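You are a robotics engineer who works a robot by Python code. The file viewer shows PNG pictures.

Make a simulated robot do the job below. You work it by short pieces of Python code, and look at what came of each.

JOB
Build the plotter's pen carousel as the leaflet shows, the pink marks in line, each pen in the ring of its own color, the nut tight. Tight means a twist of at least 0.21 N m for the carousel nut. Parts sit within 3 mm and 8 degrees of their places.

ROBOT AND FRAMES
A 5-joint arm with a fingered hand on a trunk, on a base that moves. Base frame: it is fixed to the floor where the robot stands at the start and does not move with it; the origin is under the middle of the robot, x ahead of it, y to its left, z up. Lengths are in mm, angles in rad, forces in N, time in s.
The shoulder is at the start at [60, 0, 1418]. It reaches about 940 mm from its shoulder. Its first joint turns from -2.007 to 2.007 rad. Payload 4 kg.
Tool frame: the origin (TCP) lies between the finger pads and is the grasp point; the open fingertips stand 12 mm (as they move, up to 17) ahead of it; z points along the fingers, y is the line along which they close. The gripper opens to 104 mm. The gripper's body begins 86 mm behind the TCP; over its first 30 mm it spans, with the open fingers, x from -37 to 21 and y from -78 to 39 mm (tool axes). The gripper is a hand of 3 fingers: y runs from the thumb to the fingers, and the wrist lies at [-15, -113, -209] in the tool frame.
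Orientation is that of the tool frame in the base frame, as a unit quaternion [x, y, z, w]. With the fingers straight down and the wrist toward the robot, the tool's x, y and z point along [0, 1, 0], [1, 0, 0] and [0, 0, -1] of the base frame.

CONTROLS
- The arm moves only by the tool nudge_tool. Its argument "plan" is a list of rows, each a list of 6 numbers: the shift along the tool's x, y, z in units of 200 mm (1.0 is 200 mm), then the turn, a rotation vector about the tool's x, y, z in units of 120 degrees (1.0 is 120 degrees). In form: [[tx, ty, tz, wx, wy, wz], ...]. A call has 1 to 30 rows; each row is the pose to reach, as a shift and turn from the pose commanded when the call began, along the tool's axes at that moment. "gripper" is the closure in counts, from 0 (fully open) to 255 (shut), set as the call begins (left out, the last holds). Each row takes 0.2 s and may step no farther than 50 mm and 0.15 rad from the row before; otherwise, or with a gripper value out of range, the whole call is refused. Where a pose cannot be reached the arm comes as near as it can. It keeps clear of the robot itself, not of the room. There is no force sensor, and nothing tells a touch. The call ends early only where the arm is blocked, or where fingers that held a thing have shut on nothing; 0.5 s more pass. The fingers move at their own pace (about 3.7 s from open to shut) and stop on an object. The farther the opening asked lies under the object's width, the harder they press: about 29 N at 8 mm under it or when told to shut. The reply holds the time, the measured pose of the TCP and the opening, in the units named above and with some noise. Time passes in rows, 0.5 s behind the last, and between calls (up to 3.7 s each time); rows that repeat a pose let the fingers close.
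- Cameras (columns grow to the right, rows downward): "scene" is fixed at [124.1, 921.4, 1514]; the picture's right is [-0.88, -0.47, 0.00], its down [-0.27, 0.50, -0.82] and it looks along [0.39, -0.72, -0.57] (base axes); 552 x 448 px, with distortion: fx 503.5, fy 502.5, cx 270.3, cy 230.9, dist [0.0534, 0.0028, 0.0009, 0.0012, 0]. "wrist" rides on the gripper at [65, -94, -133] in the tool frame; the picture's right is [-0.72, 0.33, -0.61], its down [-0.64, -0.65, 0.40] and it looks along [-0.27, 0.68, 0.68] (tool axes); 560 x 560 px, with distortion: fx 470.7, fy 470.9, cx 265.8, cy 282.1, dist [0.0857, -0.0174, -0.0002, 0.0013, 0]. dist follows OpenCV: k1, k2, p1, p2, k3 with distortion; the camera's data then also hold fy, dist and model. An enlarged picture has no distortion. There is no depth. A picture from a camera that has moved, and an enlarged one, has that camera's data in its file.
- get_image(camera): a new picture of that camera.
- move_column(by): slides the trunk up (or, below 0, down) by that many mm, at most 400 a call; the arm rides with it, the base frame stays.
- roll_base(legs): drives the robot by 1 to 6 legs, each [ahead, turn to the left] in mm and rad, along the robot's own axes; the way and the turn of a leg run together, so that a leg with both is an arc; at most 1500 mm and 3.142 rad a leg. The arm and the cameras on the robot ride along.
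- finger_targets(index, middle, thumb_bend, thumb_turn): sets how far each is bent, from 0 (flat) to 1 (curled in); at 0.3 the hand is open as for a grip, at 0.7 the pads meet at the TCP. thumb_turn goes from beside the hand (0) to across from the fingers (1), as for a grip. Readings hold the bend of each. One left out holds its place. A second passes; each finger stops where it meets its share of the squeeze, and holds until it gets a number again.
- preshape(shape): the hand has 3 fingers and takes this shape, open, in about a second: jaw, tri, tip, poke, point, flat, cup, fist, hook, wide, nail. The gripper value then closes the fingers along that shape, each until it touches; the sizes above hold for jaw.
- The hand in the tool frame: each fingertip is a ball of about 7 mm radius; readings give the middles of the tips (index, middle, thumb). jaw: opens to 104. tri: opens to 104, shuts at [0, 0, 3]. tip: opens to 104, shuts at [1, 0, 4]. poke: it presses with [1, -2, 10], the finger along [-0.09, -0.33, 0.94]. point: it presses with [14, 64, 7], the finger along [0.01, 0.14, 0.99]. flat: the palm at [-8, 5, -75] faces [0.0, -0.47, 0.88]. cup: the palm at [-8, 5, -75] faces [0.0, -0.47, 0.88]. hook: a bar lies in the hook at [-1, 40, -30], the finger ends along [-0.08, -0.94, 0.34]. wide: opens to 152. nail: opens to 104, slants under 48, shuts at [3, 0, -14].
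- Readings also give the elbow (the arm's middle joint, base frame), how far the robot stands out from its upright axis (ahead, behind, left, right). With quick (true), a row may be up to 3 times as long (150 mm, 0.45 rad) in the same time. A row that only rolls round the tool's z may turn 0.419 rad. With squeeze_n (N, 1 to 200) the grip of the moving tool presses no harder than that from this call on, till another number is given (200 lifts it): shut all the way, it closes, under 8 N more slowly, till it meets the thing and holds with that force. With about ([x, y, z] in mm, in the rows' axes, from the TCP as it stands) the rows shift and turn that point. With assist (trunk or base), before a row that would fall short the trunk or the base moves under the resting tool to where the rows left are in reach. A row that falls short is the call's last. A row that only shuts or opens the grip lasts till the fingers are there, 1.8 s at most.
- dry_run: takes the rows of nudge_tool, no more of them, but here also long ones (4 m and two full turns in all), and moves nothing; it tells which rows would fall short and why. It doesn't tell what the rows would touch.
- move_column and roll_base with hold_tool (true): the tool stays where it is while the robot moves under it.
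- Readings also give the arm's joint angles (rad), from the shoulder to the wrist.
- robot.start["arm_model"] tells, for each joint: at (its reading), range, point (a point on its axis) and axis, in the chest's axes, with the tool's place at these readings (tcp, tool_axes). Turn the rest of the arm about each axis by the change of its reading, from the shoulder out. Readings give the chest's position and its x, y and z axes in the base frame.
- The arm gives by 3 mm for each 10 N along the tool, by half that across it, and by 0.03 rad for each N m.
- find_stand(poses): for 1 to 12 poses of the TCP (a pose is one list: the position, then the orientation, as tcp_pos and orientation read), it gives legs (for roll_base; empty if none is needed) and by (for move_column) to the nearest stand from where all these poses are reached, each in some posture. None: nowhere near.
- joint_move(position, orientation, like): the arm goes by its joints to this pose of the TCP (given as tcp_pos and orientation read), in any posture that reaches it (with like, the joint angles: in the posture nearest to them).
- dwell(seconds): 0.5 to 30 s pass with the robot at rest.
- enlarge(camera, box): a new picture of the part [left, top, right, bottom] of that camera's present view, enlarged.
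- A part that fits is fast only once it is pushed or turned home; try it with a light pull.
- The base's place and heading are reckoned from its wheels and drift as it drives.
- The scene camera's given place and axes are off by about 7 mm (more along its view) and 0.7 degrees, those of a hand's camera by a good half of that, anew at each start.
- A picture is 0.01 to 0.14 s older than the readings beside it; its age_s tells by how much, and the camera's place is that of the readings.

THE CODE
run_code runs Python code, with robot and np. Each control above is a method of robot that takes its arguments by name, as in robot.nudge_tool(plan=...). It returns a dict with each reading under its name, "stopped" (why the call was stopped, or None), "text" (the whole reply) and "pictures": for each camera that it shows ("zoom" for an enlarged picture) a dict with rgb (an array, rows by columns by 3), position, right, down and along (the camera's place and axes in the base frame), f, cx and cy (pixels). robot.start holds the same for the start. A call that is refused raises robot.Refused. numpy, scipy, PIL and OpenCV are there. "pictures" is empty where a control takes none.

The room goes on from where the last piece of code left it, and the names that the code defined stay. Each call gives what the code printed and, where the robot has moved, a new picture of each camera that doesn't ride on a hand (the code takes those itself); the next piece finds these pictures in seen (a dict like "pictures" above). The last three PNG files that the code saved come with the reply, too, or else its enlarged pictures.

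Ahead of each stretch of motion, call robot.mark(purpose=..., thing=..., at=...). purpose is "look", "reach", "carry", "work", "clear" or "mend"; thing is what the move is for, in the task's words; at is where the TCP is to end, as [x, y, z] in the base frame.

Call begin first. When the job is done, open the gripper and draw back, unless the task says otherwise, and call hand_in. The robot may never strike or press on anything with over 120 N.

Request:
begin()

```text
The code runs in /workdir/runs/start0.
clock: 0.0
tcp_pos: [308.5, -140.3, 954.4]
orientation: [0.858, 0.452, 0.131, 0.206]
opening: 103.6
shape: jaw
bend: [0.3, 0.3, 0.3, 0.97]
fingertips: [[6.3, 57.9, 3.2], [-11.2, 59.2, 3.4], [0.4, -58.7, 2.4]]
joint angles: [0.574, 1.682, 0.0, 2.33, 0.0, -2.011, 0.042]
elbow: [340.1, -179.2, 1344.6]
trunk travel left (down, up): [-931.0, 59.0]
robot x, y, heading: [-1.6, 2.1, -0.001]
stands out: [424.0, 286.0, 326.0, 326.0]
chest position: [1.3, -0.1, 1416.9]
chest axes: [[1.0, 0.0, 0.0], [0.0, 1.0, 0.0], [0.0, 0.0, 1.0]]
at 0 s; pictures: scene
```

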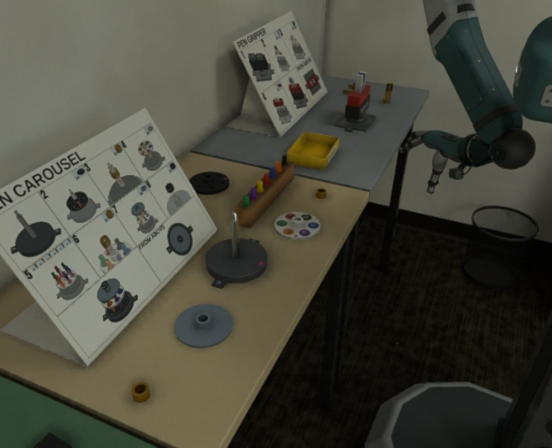

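```python
from PIL import Image
import json
def save(p,name,scale=1):
    im=Image.fromarray(np.asarray(p['rgb']).astype(np.uint8))
    if scale!=1: im=im.resize((int(im.width*scale),int(im.height*scale)),Image.LANCZOS)
    im.save(name)
print({k:v for k,v in robot.start.items() if k not in('pictures',)})
print({k:v for k,v in robot.start['pictures']['scene'].items() if k!='rgb'})
r=robot.enlarge(camera='scene',box=[0,100,230,370])
print(r['text']); z=r['pictures']['zoom']; print({k:v for k,v in z.items() if k!='rgb'}, z['rgb'].shape)
save(z,'a.png',2)
r=robot.get_image(camera='wrist'); save(r['pictures']['wrist'],'w.png')
```

```text
{'stopped': None, 'text': 'clock: 0.0\ntcp_pos: [308.5, -140.3, 954.4]\norientation: [0.858, 0.452, 0.131, 0.206]\nopening: 103.6\nshape: jaw\nbend: [0.3, 0.3, 0.3, 0.97]\nfingertips: [[6.3, 57.9, 3.2], [-11.2, 59.2, 3.4], [0.4, -58.7, 2.4]]\njoint angles: [0.574, 1.682, 0.0, 2.33, 0.0, -2.011, 0.042]\nelbow: [340.1, -179.2, 1344.6]\ntrunk travel left (down, up): [-931.0, 59.0]\nrobot x, y, heading: [-1.6, 2.1, -0.001]\nstands out: [424.0, 286.0, 326.0, 326.0]\nchest position: [1.3, -0.1, 1416.9]\nchest axes: [[1.0, 0.0, 0.0], [0.0, 1.0, 0.0], [0.0, 0.0, 1.0]]', 'clock': 0.0, 'tcp_pos': [308.5, -140.3, 954.4], 'orientation': [0.858, 0.452, 0.131, 0.206], 'opening': 103.6, 'shape': 'jaw', 'bend': [0.3, 0.3, 0.3, 0.97], 'fingertips': [[6.3, 57.9, 3.2], [-11.2, 59.2, 3.4], [0.4, -58.7, 2.4]], 'joint angles': [0.574, 1.682, 0.0, 2.33, 0.0, -2.011, 0.042], 'elbow': [340.1, -179.2, 1344.6], 'trunk travel left (down, up)': [-931.0, 59.0], 'robot x, y, heading': [-1.6, 2.1, -0.001], 'stands out': [424.0, 286.0, 326.0, 326.0], 'chest position': [1.3, -0.1, 1416.9], 'chest axes': [[1.0, 0.0, 0.0], [0.0, 1.0, 0.0], [0.0, 0.0, 1.0]], 'arm_model': {'at':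 [0.57369, 1.68267, 0.0, 2.33001, 0.0, -2.0101, 0.04276], 'range': [[-1.95477, 1.95477], [-0.31416, 2.70526], [0.0, 0.0], [0.03491, 2.56563], [0.0, 0.0], [-2.00713, 2.00713], [-3.00197, 3.00197]], 'point': [[60.0, 0.0, -99.9], [60.0, 0.0, 0.1], [144.9, -54.9, -11.3], [339.7, -180.8, -75.0], [287.0, -146.7, -176.6], [132.1, -46.6, -331.9], [185.4, -81.1, -361.2]], 'axis': [[0.0, 0.0, -1.0], [0.5427, 0.8399, 0.0], [0.0, 0.0, 0.0], [0.5427, 0.8399, 0.0], [0.0, 0.0, 0.0], [0.5427, 0.8399, 0.0], [0.7628, -0.4928, -0.4187]], 'slides': [False, False, False, False, False, False, False], 'tcp': [308.4, -140.8, -461.9], 'tool_axes': [[0.5572, 0.8294, 0.0388], [0.7211, -0.5066, 0.4727], [0.4117, -0.2354, -0.8804]]}}
{'position': array([ 124.1,  921.4, 1514. ]), 'right': array([-0.8811, -0.473 ,  0.    ]), 'down': array([-0.2697,  0.5024, -0.8215]), 'along': array([ 0.3886, -0.7238, -0.5702]), 'f': 503.5, 'cx': 270.3, 'cy': 230.9, 'fy': 502.5, 'dist': array([0.0534, 0.0028, 0.0009, 0.0012, 0.    ]), 'model': 'radial', 'age_s': 0.084}
1.67 times; it has an f, cx and cy of its own
{'position': array([ 124.1,  921.4, 1514. ]), 'right': array([-0.8811, -0.473 ,  0.    ]), 'down': array([-0.2697,  0.5024, -0.8215]), 'along': array([ 0.3886, -0.7238, -0.5702]), 'f': 839.6, 'cx': 470.1, 'cy': 217.9, 'age_s': 0.084} (449, 552, 3)
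at 0 s; pictures: a.png, w.png
```

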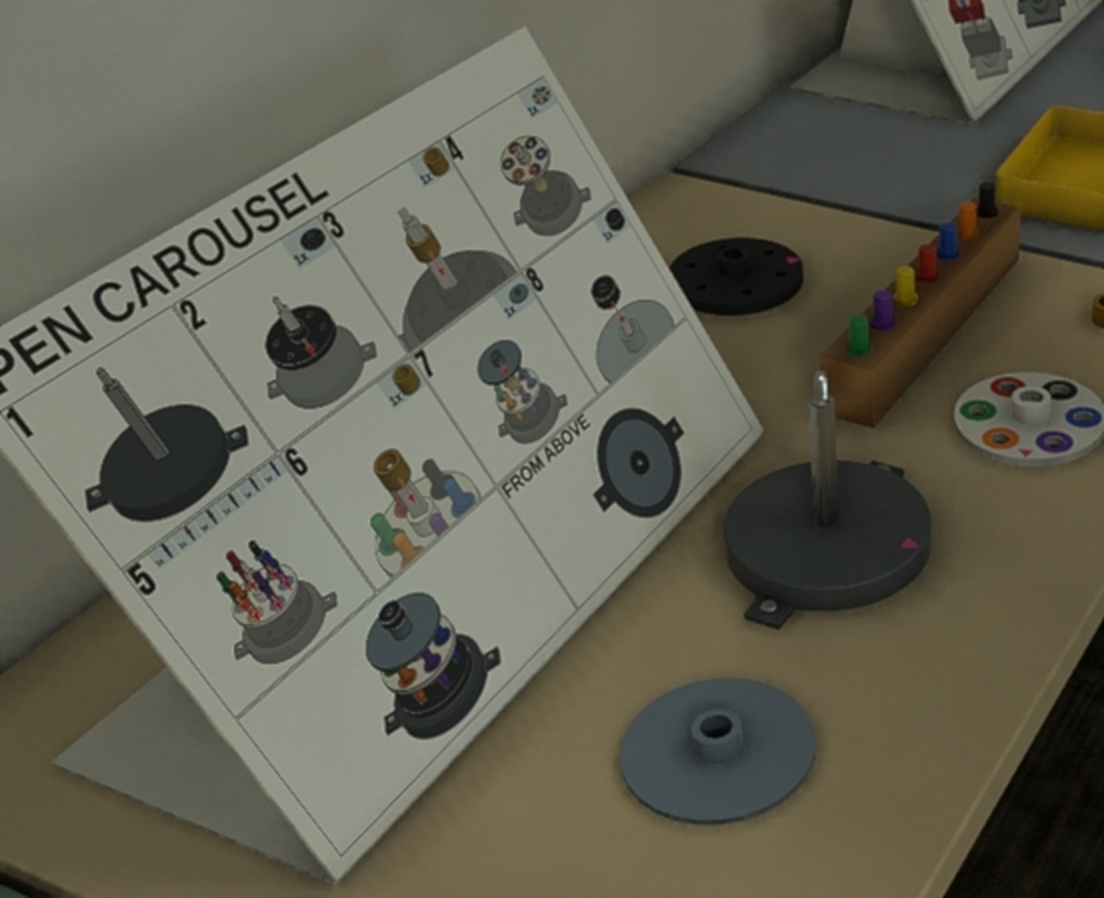

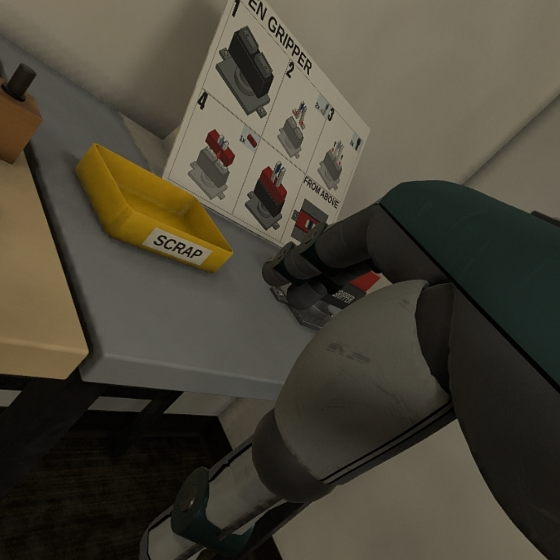

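```python
def zoom(box,name=None,cam='scene',scale=2):
    r=robot.enlarge(camera=cam,box=box); z=r['pictures']['zoom']
    if name: save(z,name,scale)
    return z
z1=zoom([0,175,110,270],'a.png'); z2=zoom([90,120,190,210],'b.png'); z3=zoom([25,235,145,330],'c.png')
```

```text
at 0 s; pictures: a.png, b.png, c.png
```

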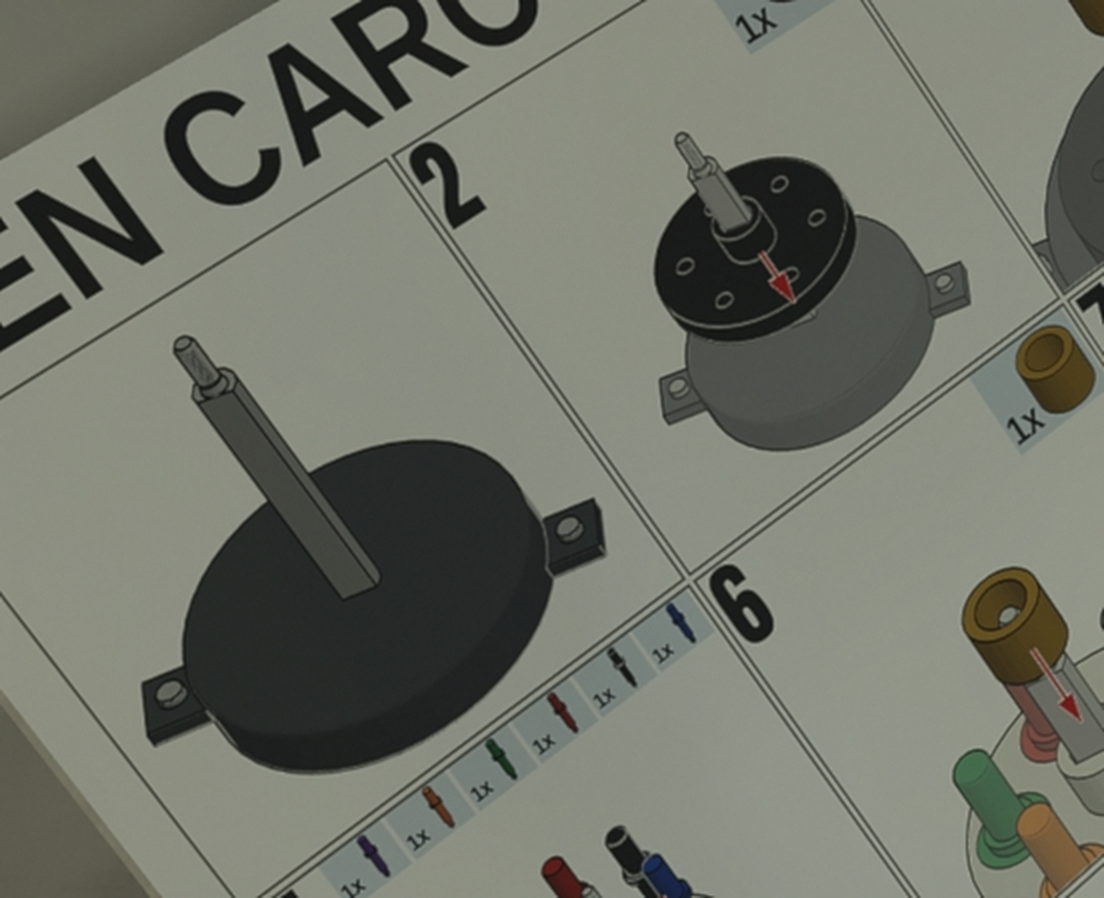

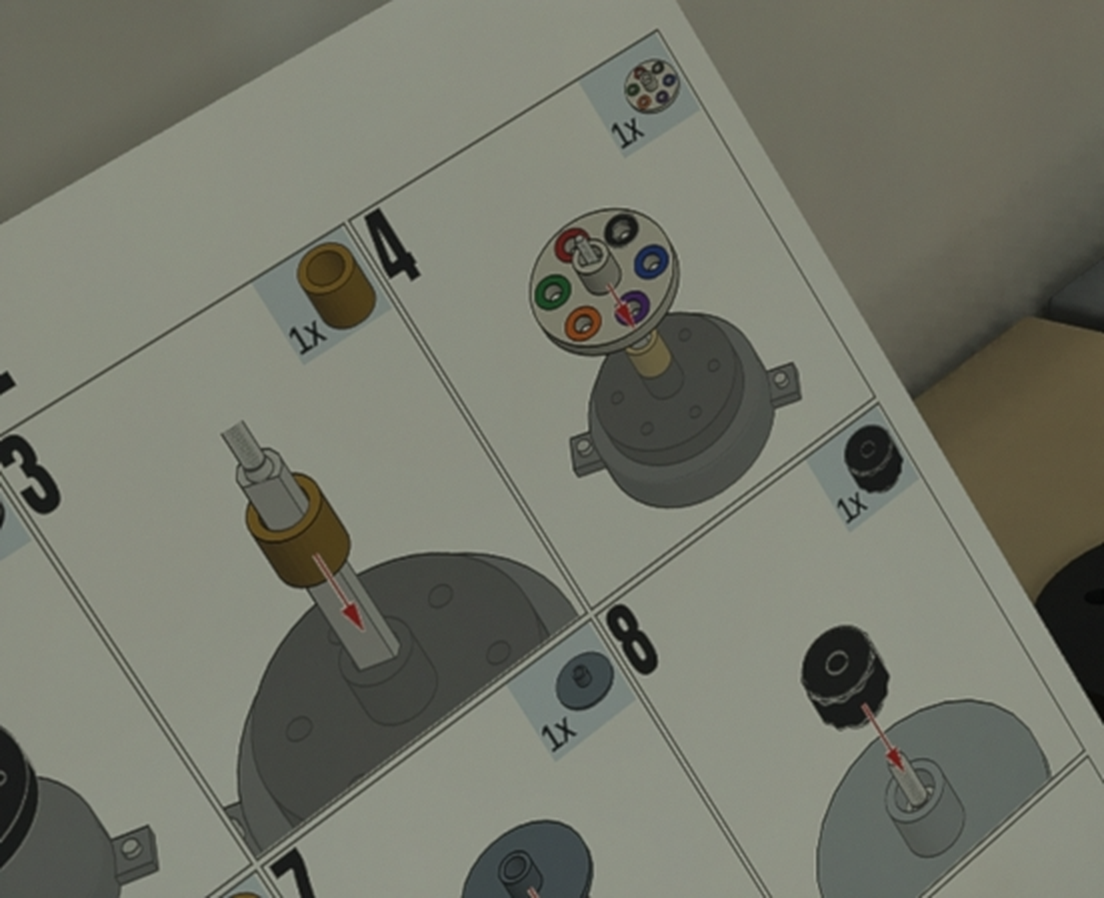

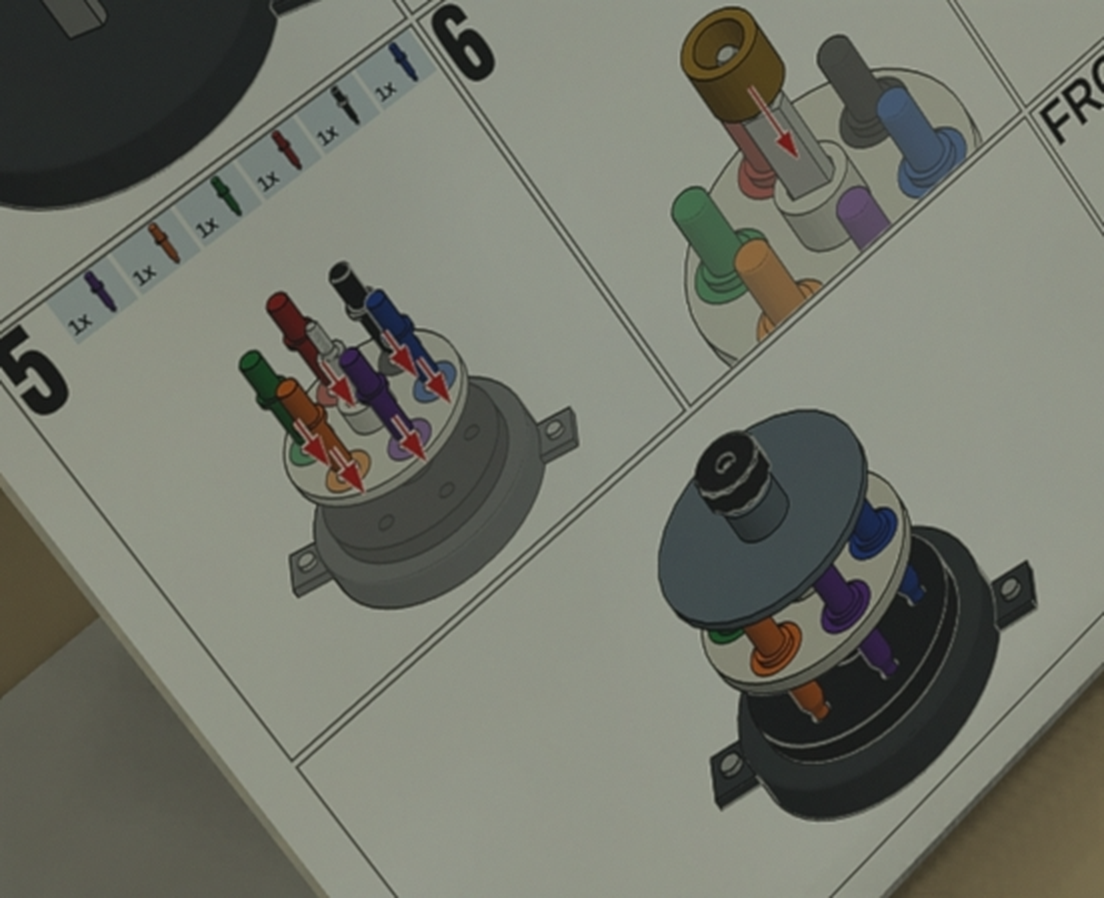

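```python
z4=zoom([95,175,205,270],'a.png'); z5=zoom([190,205,290,295],'b.png'); z6=zoom([235,150,335,245],'c.png')
```

```text
at 0 s; pictures: a.png, b.png, c.png
```

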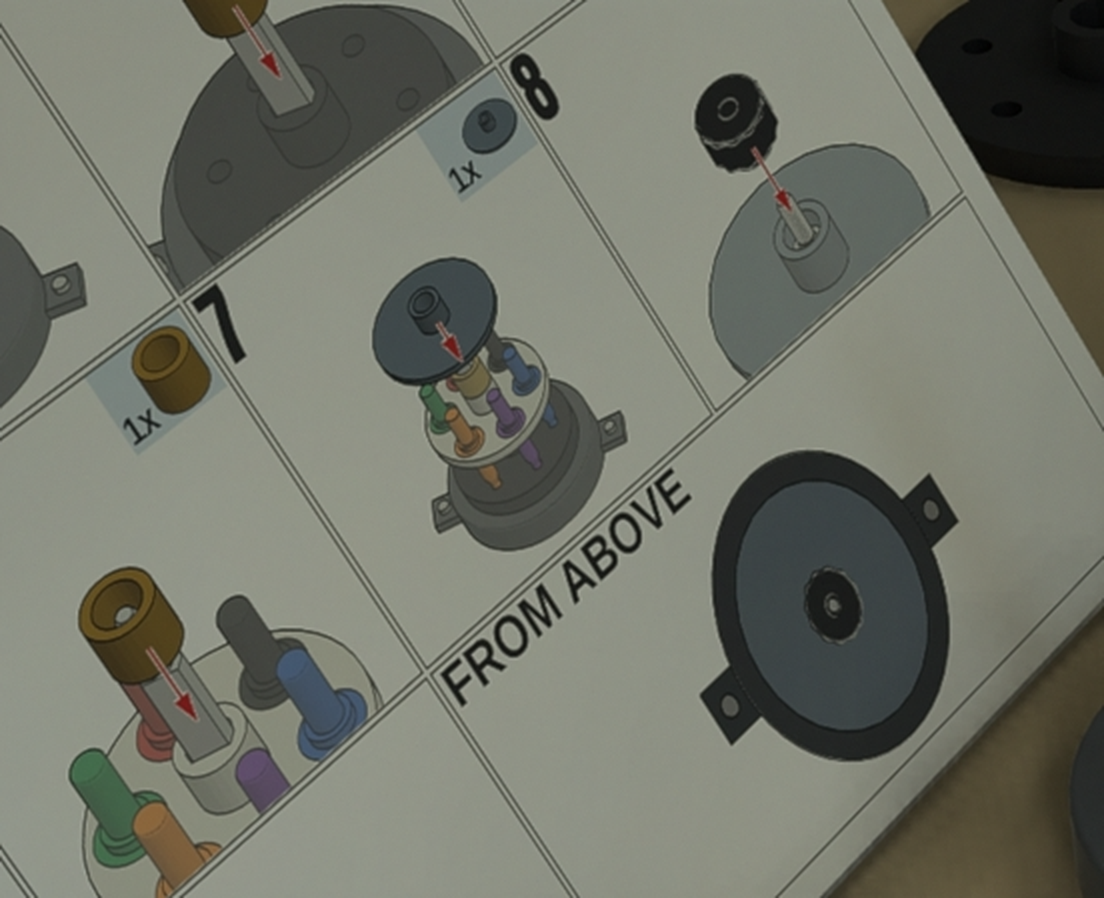

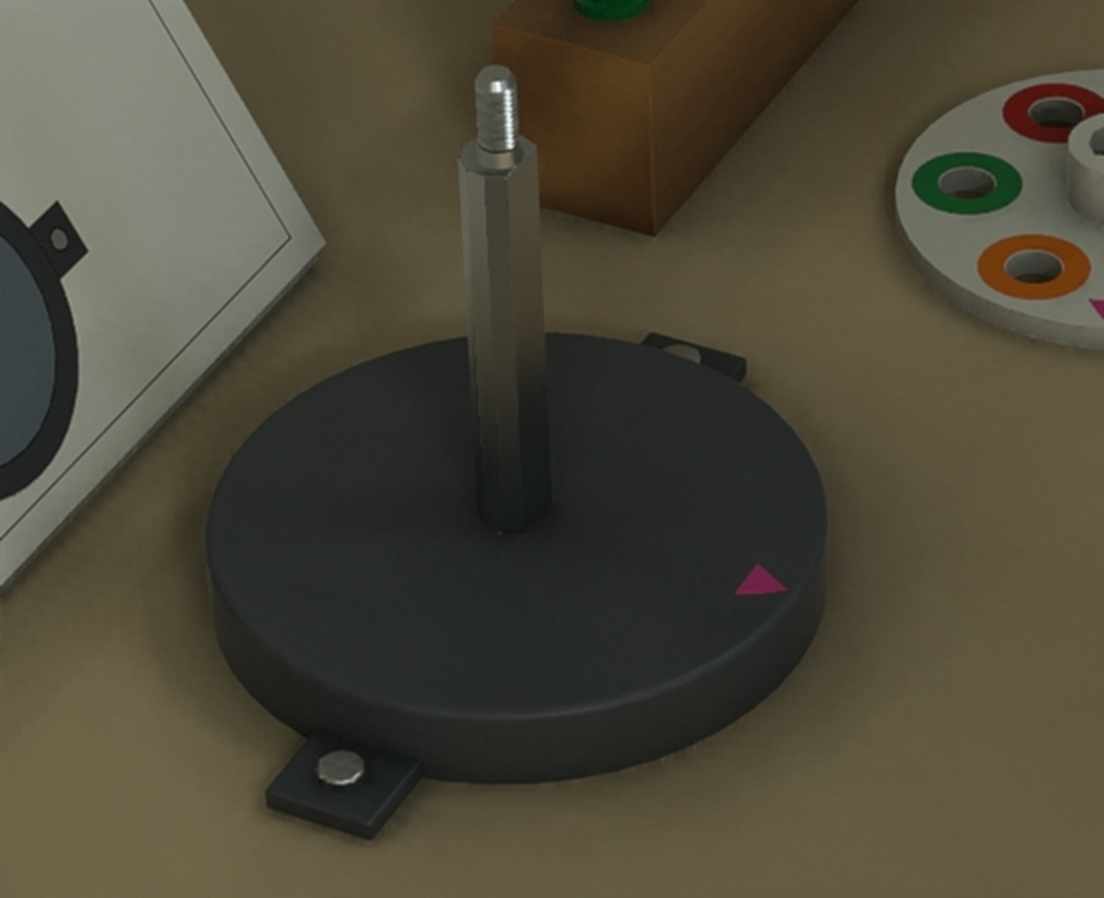

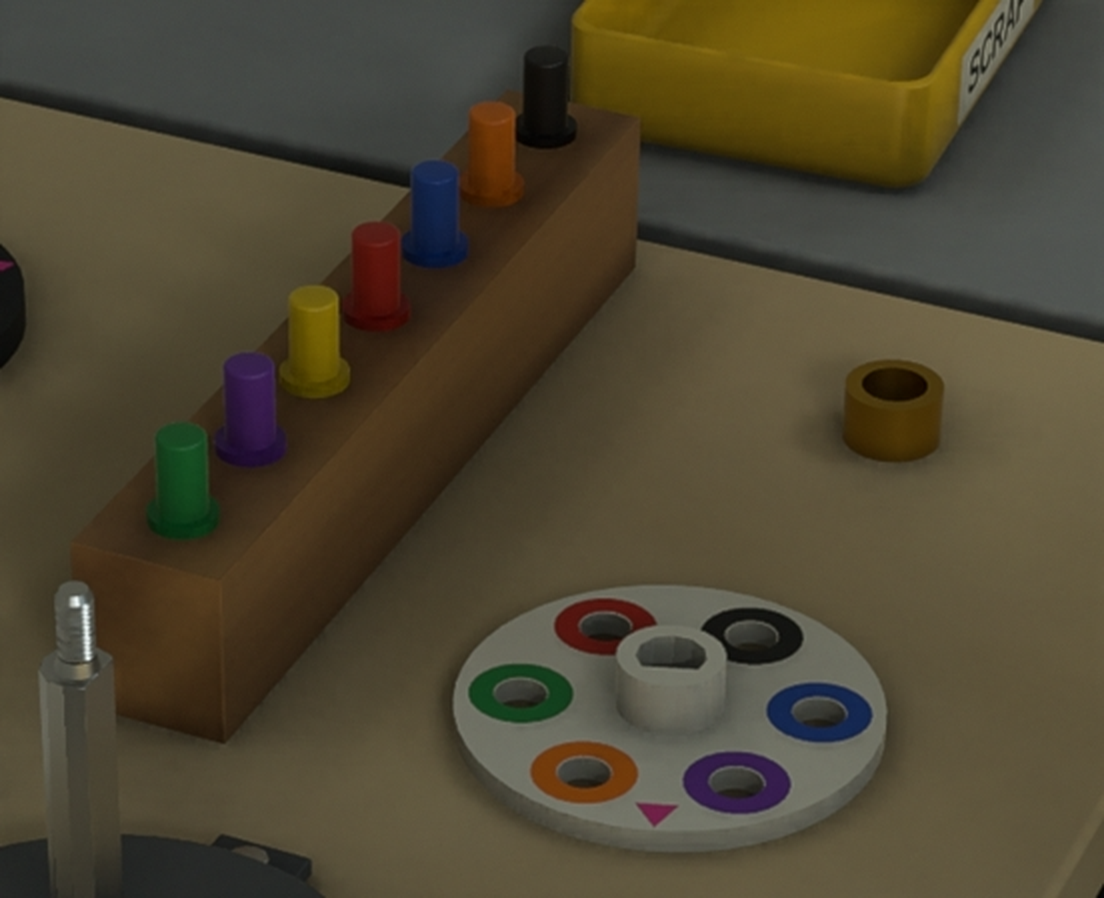

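```python
z7=zoom([0,280,250,448],'a.png'); z8=zoom([165,145,257,220],'b.png'); z9=zoom([220,0,450,190],'c.png')
```

```text
at 0 s; pictures: a.png, b.png, c.png
```

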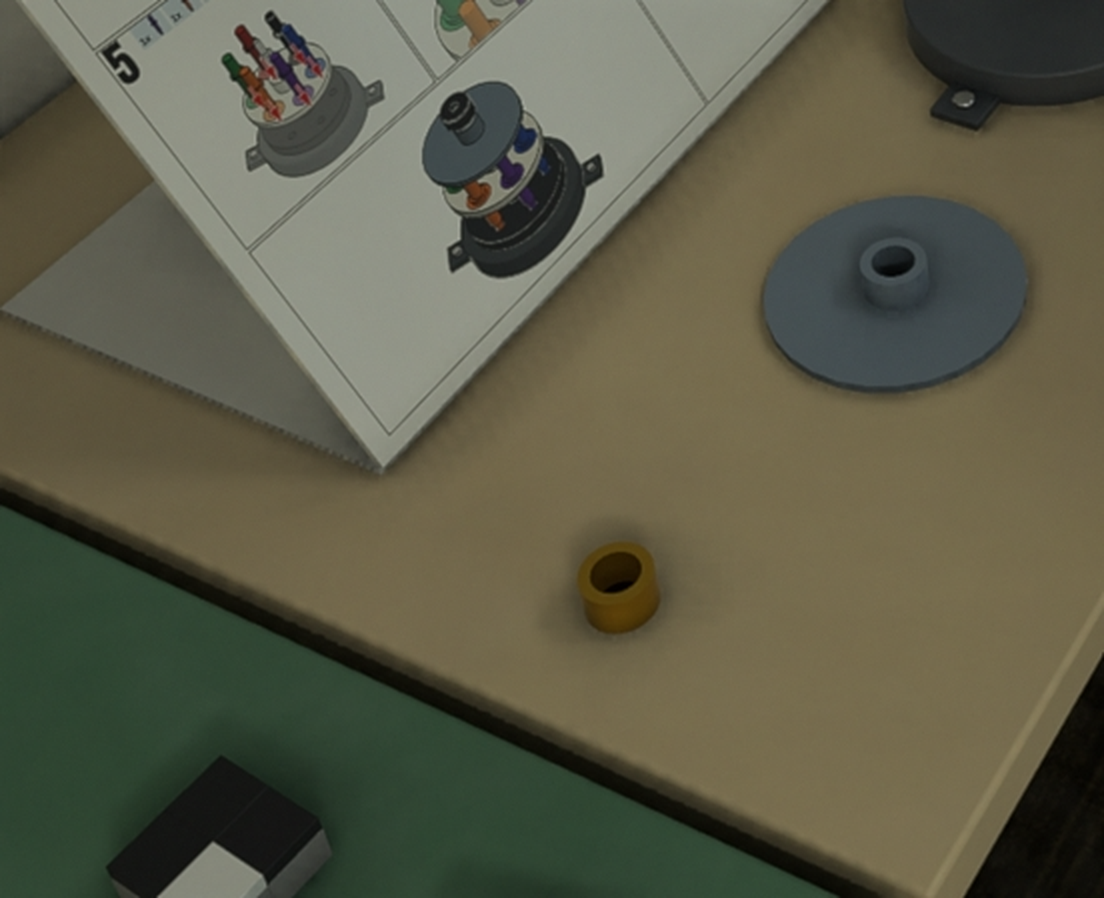

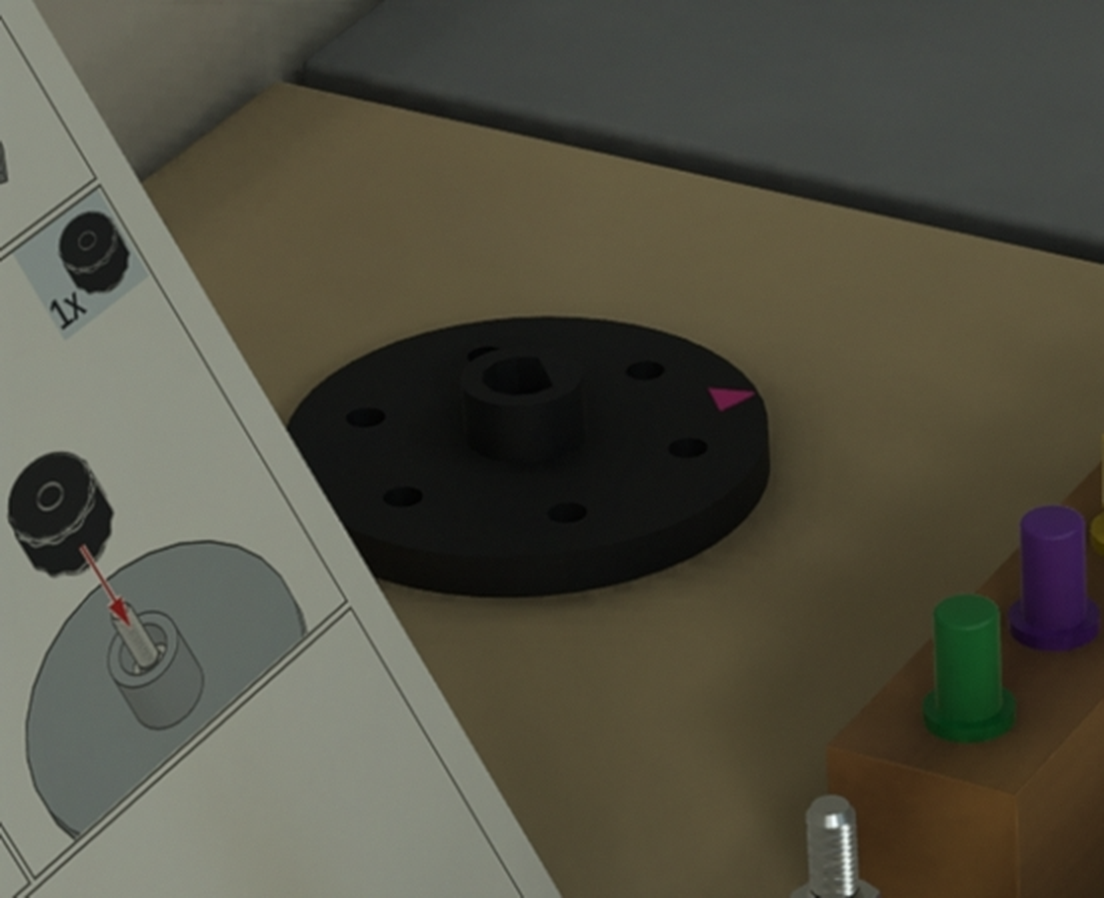

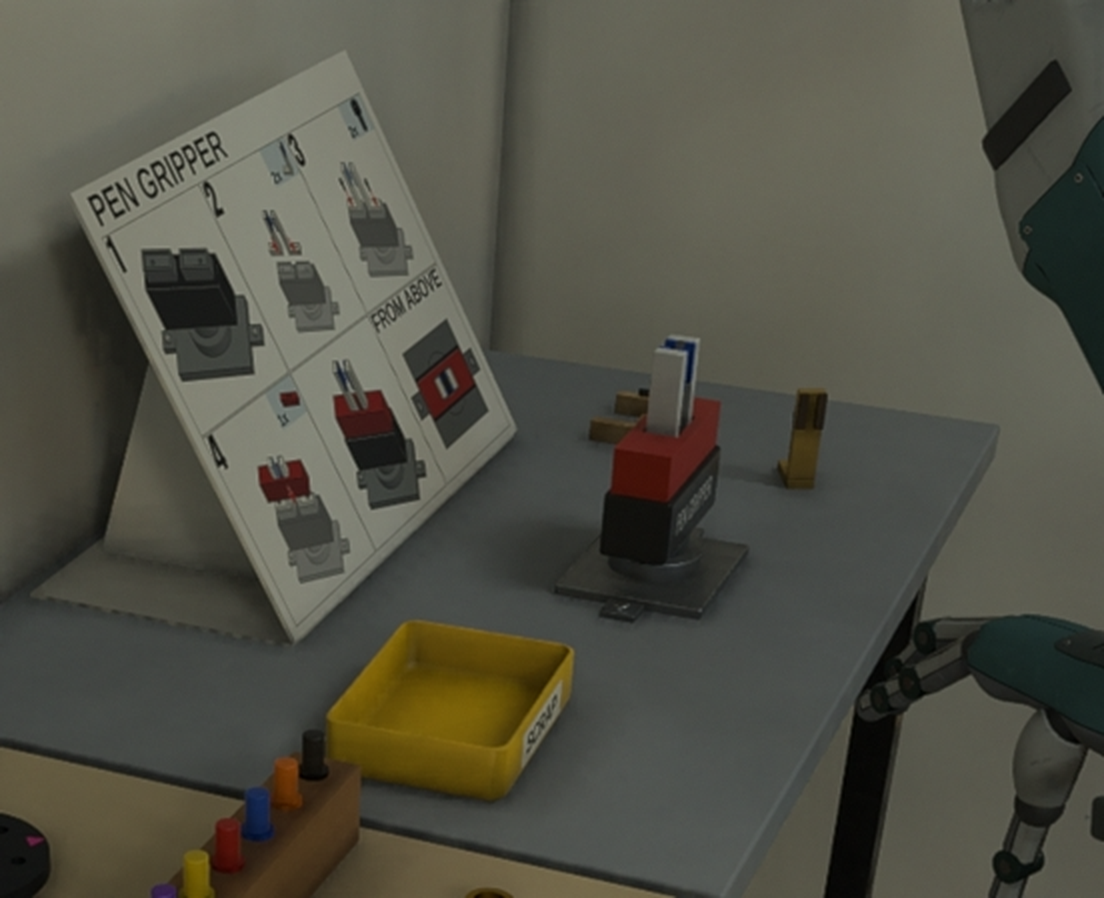

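```python
import cv2
from scipy.spatial.transform import Rotation as Rot
from scipy.optimize import least_squares
np.set_printoptions(precision=3,suppress=True,linewidth=160)
def camR(p):
    M=np.array([p['right'],p['down'],p['along']],float).T
    U,S,Vt=np.linalg.svd(M); return U@Vt
def ray(p,uv):
    uv=np.array(uv,float)
    fx=p['f']; fy=p.get('fy',fx)
    if 'dist' in p:
        K=np.array([[fx,0,p['cx']],[0,fy,p['cy']],[0,0,1]])
        n=cv2.undistortPoints(uv.reshape(1,1,2),K,np.array(p['dist'],float)).ravel()
    else: n=np.array([(uv[0]-p['cx'])/fx,(uv[1]-p['cy'])/fy])
    d=camR(p)@np.array([n[0],n[1],1.]); return np.array(p['position'],float),d/np.linalg.norm(d)
def proj(p,X):
    X=np.atleast_2d(np.array(X,float)); c=(X-np.array(p['position']))@camR(p)
    x=c[:,0]/c[:,2]; y=c[:,1]/c[:,2]
    if 'dist' in p:
        k1,k2,p1,p2,k3=p['dist']; r2=x*x+y*y; k=1+k1*r2+k2*r2**2+k3*r2**3
        x,y=x*k+2*p1*x*y+p2*(r2+2*x*x), y*k+p1*(r2+2*y*y)+2*p2*x*y
    return np.c_[p['f']*x+p['cx'],p.get('fy',p['f'])*y+p['cy']]
def onz(p,uv,z):
    o,d=ray(p,uv); return o+d*(z-o[2])/d[2]
def tri(*obs):
    A=np.zeros((3,3)); b=np.zeros(3); rs=[ray(p,uv) for p,uv in obs]
    for o,d in rs:
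        P=np.eye(3)-np.outer(d,d); A+=P; b+=P@o
    X=np.linalg.solve(A,b); return X,[np.linalg.norm(np.cross(X-o,d)) for o,d in rs]
def h(u,v,s=2): return ((u+0.5)/s-0.5,(v+0.5)/s-0.5)
w1=zoom([0,50,130,180],'a.png','wrist'); w2=zoom([0,280,130,410],'b.png','wrist'); z10=zoom([300,150,392,225],'c.png')
print({k:v for k,v in w1.items() if k!='rgb'})
```

```text
{'position': array([ 222.5,   -6.2, 1029.6]), 'right': array([-0.418, -0.617,  0.666]), 'down': array([-0.662, -0.295, -0.689]), 'along': array([ 0.622, -0.729, -0.285]), 'f': 2075.3, 'cx': 1143.8, 'cy': 998.1, 'age_s': 0.095}
at 0 s; pictures: a.png, b.png, c.png
```

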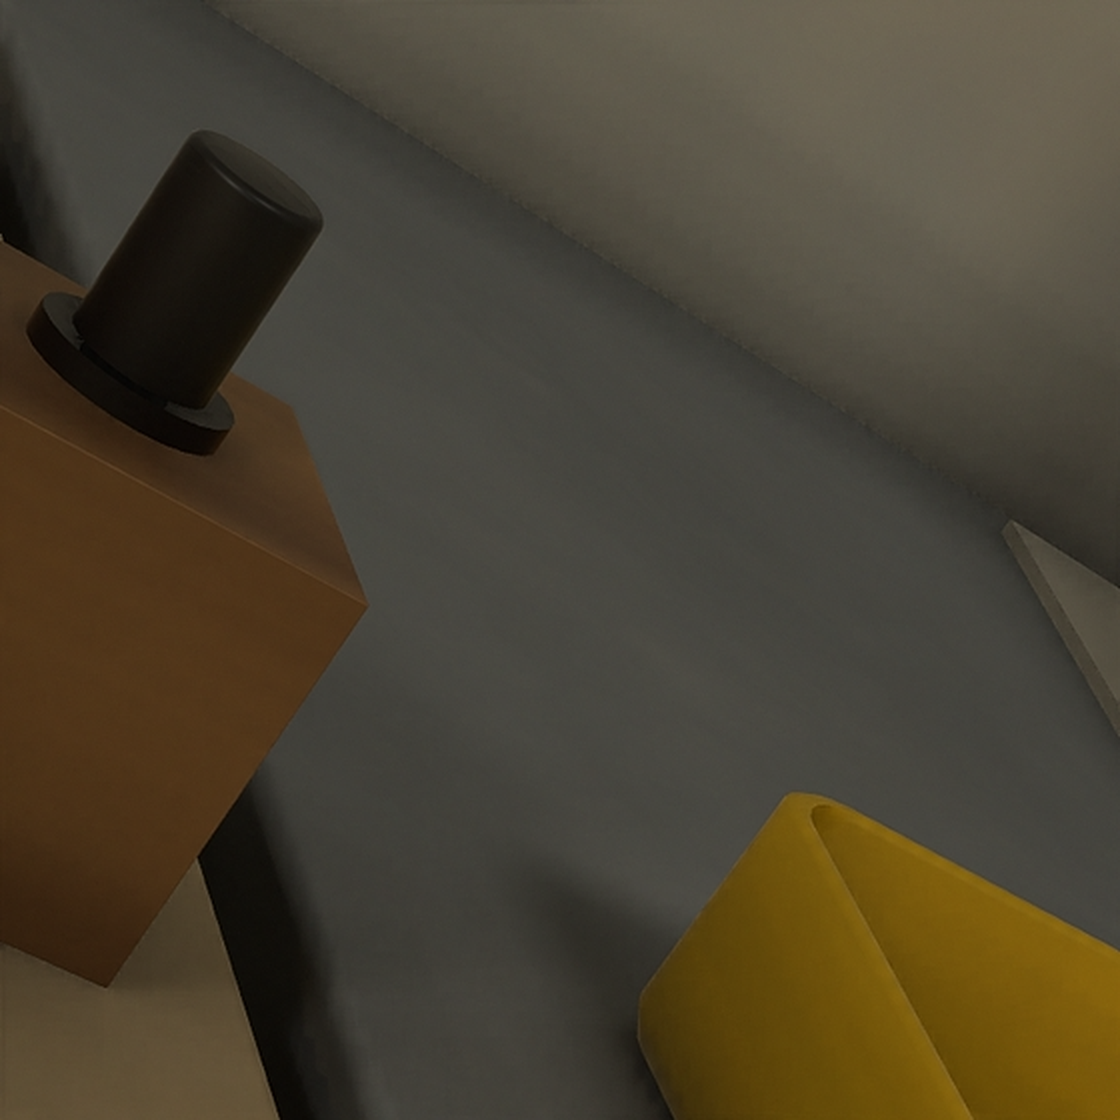

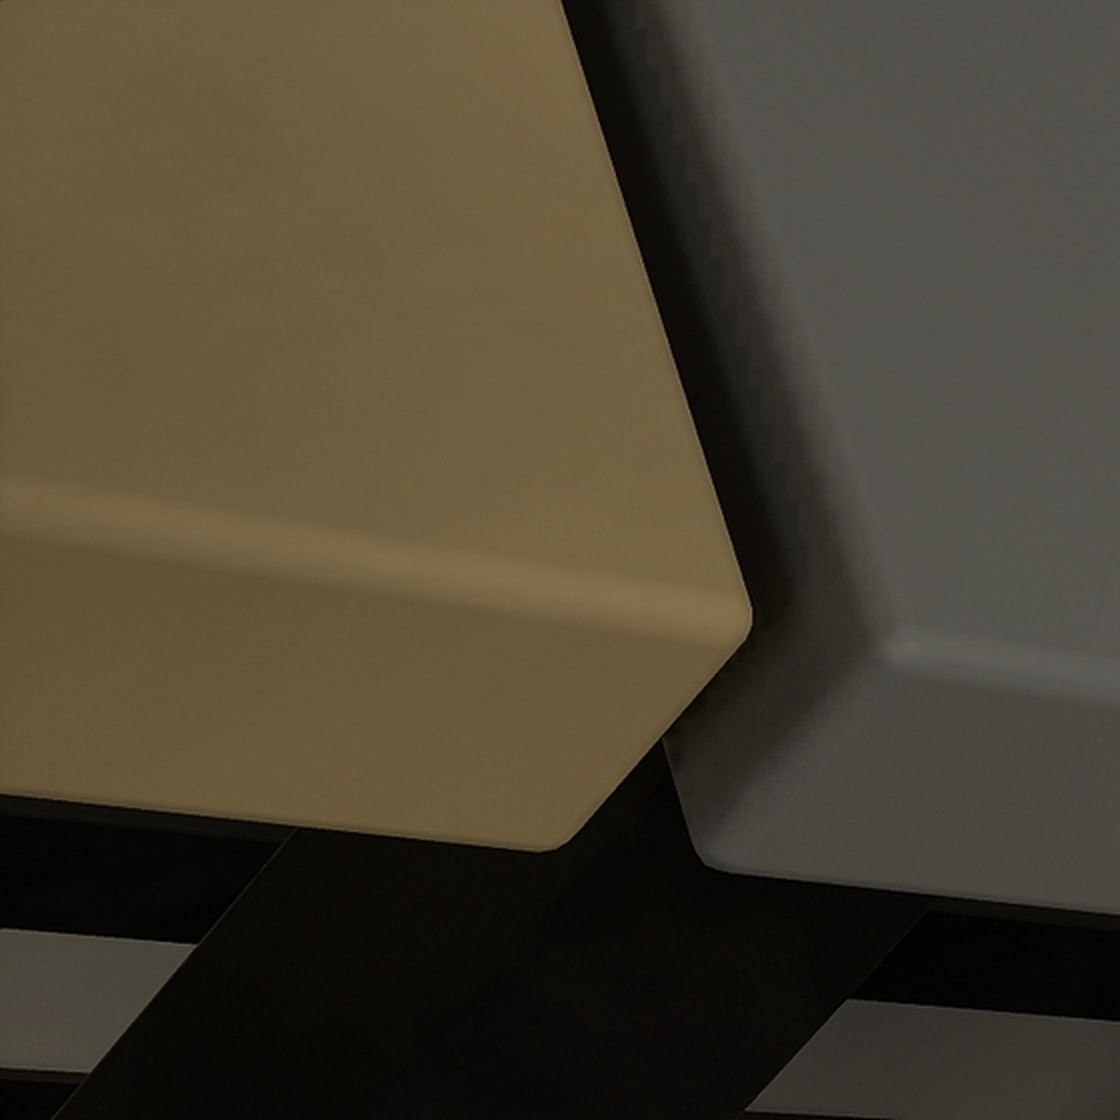

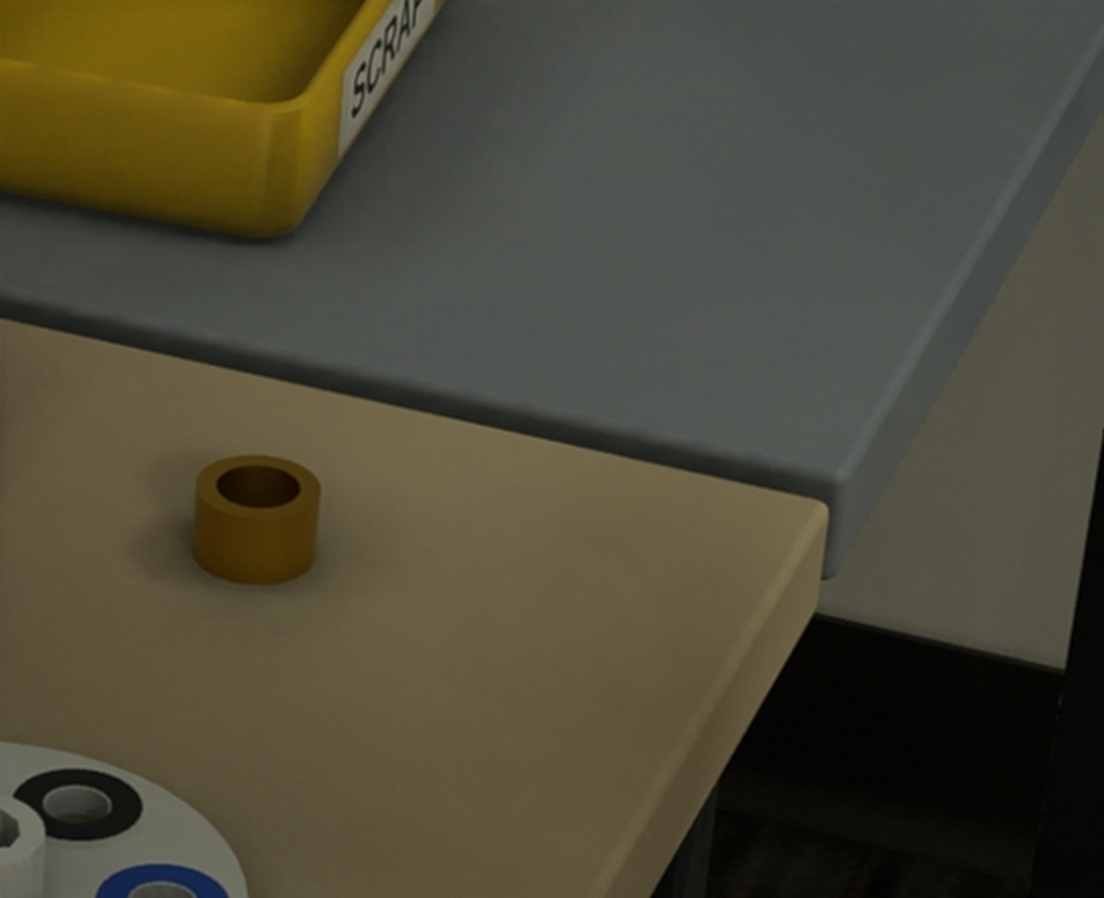

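```python
OBS=[] # (name, pic, uv)
def add(n,p,u,v,s=2): OBS.append((n,{k:x for k,x in p.items() if k!='rgb'},h(u,v,s)))
pairs={'blk_top':((w1,368,605),(z6,640,118)),'blk_bot':((w1,107,988),(z6,636,264)),'pen_black':((w1,257,177),(z6,545,56)),'tcorner':((w2,748,612),(z10,823,506)),'gcorner':((w2,897,650),(z10,842,478))}
for n,(a,b) in pairs.items():
    print(n,tri((a[0],h(*a[1:])),(b[0],h(*b[1:]))))
```

```text
blk_top (array([ 626.18 , -144.683,  900.35 ]), [np.float64(12.249855810394113), np.float64(12.24985581039413)])
blk_bot (array([ 624.042, -143.449,  855.149]), [np.float64(12.7606204047026), np.float64(12.760620404702523)])
pen_black (array([ 645.884, -123.735,  923.864]), [np.float64(12.187609597233294), np.float64(12.187609597233648)])
tcorner (array([ 421.775, -163.977,  858.708]), [np.float64(11.179431063702564), np.float64(11.179431063702511)])
gcorner (array([ 422.036, -176.736,  858.369]), [np.float64(11.637529969044055), np.float64(11.637529969044033)])
at 0 s; pictures: none, as the robot has not moved
```

```python
ZT=845
def P(n,p,u,v,dz=0): 
    X=onz(p,h(u,v),ZT+dz); print(n,X); return X
P('blkbot',z6,636,264); P('blkbot2',z6,224,741); P('tcorner',z10,823,506); P('edge',z7,930,895)
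b=P('base',z5,515,518,20); m=P('basemark',z5,786,589,20); print(np.degrees(np.arctan2(*(m-b)[[1,0]])))
P('baseL',z5,207,535,20);P('baseR',z5,827,515,20)
b=P('black',z8,527,432,10); m=P('blackmark',z8,755,394,10); print(np.degrees(np.arctan2(*(m-b)[[1,0]])))
b=P('white',z6,670,702,5); m=P('whitemark',z6,655,826,5); print(np.degrees(np.arctan2(*(m-b)[[1,0]])))
P('wL',z6,454,702,5);P('wR',z6,886,708,5)
P('sp1',z10,258,486,18); P('sp2',z7,616,572,18); P('lid',z7,894,260,18)
P('leafL',z7,383,470); P('leafR',z5,325,245)
for n,u,v in [('green',181,435),('purple',249,364),('yellow',314,297),('red',376,233),('blue',435,171),('orange',492,112),('black',545,56)]: P(n,z6,u,v,69)
am=robot.start['arm_model']
AX=np.array(am['axis']);PT=np.array(am['point']);Q0=np.array(am['at']);T0=np.array(am['tcp']);R0=np.array(am['tool_axes']).T
U,S,Vt=np.linalg.svd(R0);R0=U@Vt
def fk(q,pts=False):
    R=np.eye(3);t=np.zeros(3);ps=[]
    for i in [0,1,3,5,6]:
        ps.append(R@PT[i]+t)
        Ri=Rot.from_rotvec(AX[i]/np.linalg.norm(AX[i])*(q[i]-Q0[i])).as_matrix()
        t=t+R@(PT[i]-Ri@PT[i]); R=R@Ri
    if pts: return R@T0+t,R@R0,np.array(ps)
    return R@T0+t,R@R0
print(fk(np.zeros(7),True))
print(R0.T@AX[6], R0.T@(PT[6]-T0),R0.T@(PT[5]-T0))
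print(Rot.from_quat(robot.start['orientation']).as_matrix(),R0)
print([m for m in dir(robot) if not m.startswith('_')])
r=robot.get_image(camera='wrist'); print({k:v for k,v in r.items() if k!='pictures'})
import time
```

```text
blkbot [ 644.111 -183.749  845.   ]
blkbot2 [626.662  85.029 845.   ]
tcorner [ 437.741 -206.211  845.   ]
edge [386.137 609.257 845.   ]
base [584.243 215.741 865.   ]
basemark [522.273 209.717 865.   ]
-174.44809728350288
baseL [638.199 251.323 865.   ]
baseR [526.735 183.695 865.   ]
black [828.792 -43.938 855.   ]
blackmark [793.227 -82.988 855.   ]
-132.32684789537572
white [533.471  23.75  850.   ]
whitemark [513.515  73.528 850.   ]
111.84628355085204
wL [580.965  49.246 850.   ]
wR [484.905   0.712 850.   ]
sp1 [ 538.763 -126.704  863.   ]
sp2 [542.558 569.576 863.   ]
lid [544.164 396.614 863.   ]
leafL [661.944 564.992 845.   ]
leafR [692.273 125.694 845.   ]
green [650.832  61.271 914.   ]
purple [653.461  23.14  914.   ]
yellow [655.873 -14.697 914.   ]
red [658.308 -52.538 914.   ]
blue [661.028 -90.766 914.   ]
orange [ 663.528 -128.918  914.   ]
black [ 666.278 -166.589  914.   ]
(array([ 95.49 ,  15.055, 929.329]), array([[-0.   , -0.799,  0.602],
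       [ 1.   , -0.   ,  0.   ],
       [ 0.   ,  0.602,  0.799]]), array([[ 60.   ,   0.   , -99.9  ],
       [ 60.   ,   0.   ,   0.1  ],
       [ 97.449,  -0.06 , 339.45 ],
       [ 60.108,  -0.011, 694.007],
       [ 60.148,  -0.061, 763.933]]))
[0.    0.602 0.799] [ -15.116  -71.339 -153.349] [ -15.064 -113.4   -209.21 ]
[[ 0.557  0.722  0.411]
 [ 0.83  -0.507 -0.235]
 [ 0.039  0.472 -0.881]] [[ 0.557  0.721  0.412]
 [ 0.829 -0.507 -0.235]
 [ 0.039  0.473 -0.88 ]]
['Refused', 'start']
{'stopped': None, 'text': 'taken', 'taken': ''}
at 0 s; pictures: none, as the robot has not moved
```

```python
for i in range(5):
    p=robot.get_image(camera='wrist')['pictures']['wrist']; print(p['position'],[float(x) for x in p['right']],[float(x) for x in p['along']])
za=zoom([390,110,510,205],'a.png'); zb=zoom([330,150,552,448],'b.png'); zc=zoom([95,355,187,430],'c.png')
```

```text
[ 222.5   -6.2 1029.6] [-0.4182, -0.6173, 0.6663] [0.6222, -0.7292, -0.285]
[ 222.5   -6.2 1029.6] [-0.4182, -0.6173, 0.6663] [0.6222, -0.7292, -0.285]
[ 222.5   -6.2 1029.6] [-0.4182, -0.6173, 0.6663] [0.6222, -0.7292, -0.285]
[ 222.5   -6.2 1029.6] [-0.4182, -0.6173, 0.6663] [0.6222, -0.7292, -0.285]
[ 222.5   -6.2 1029.6] [-0.4182, -0.6173, 0.6663] [0.6222, -0.7292, -0.285]
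at 0 s; pictures: a.png, b.png, c.png
```

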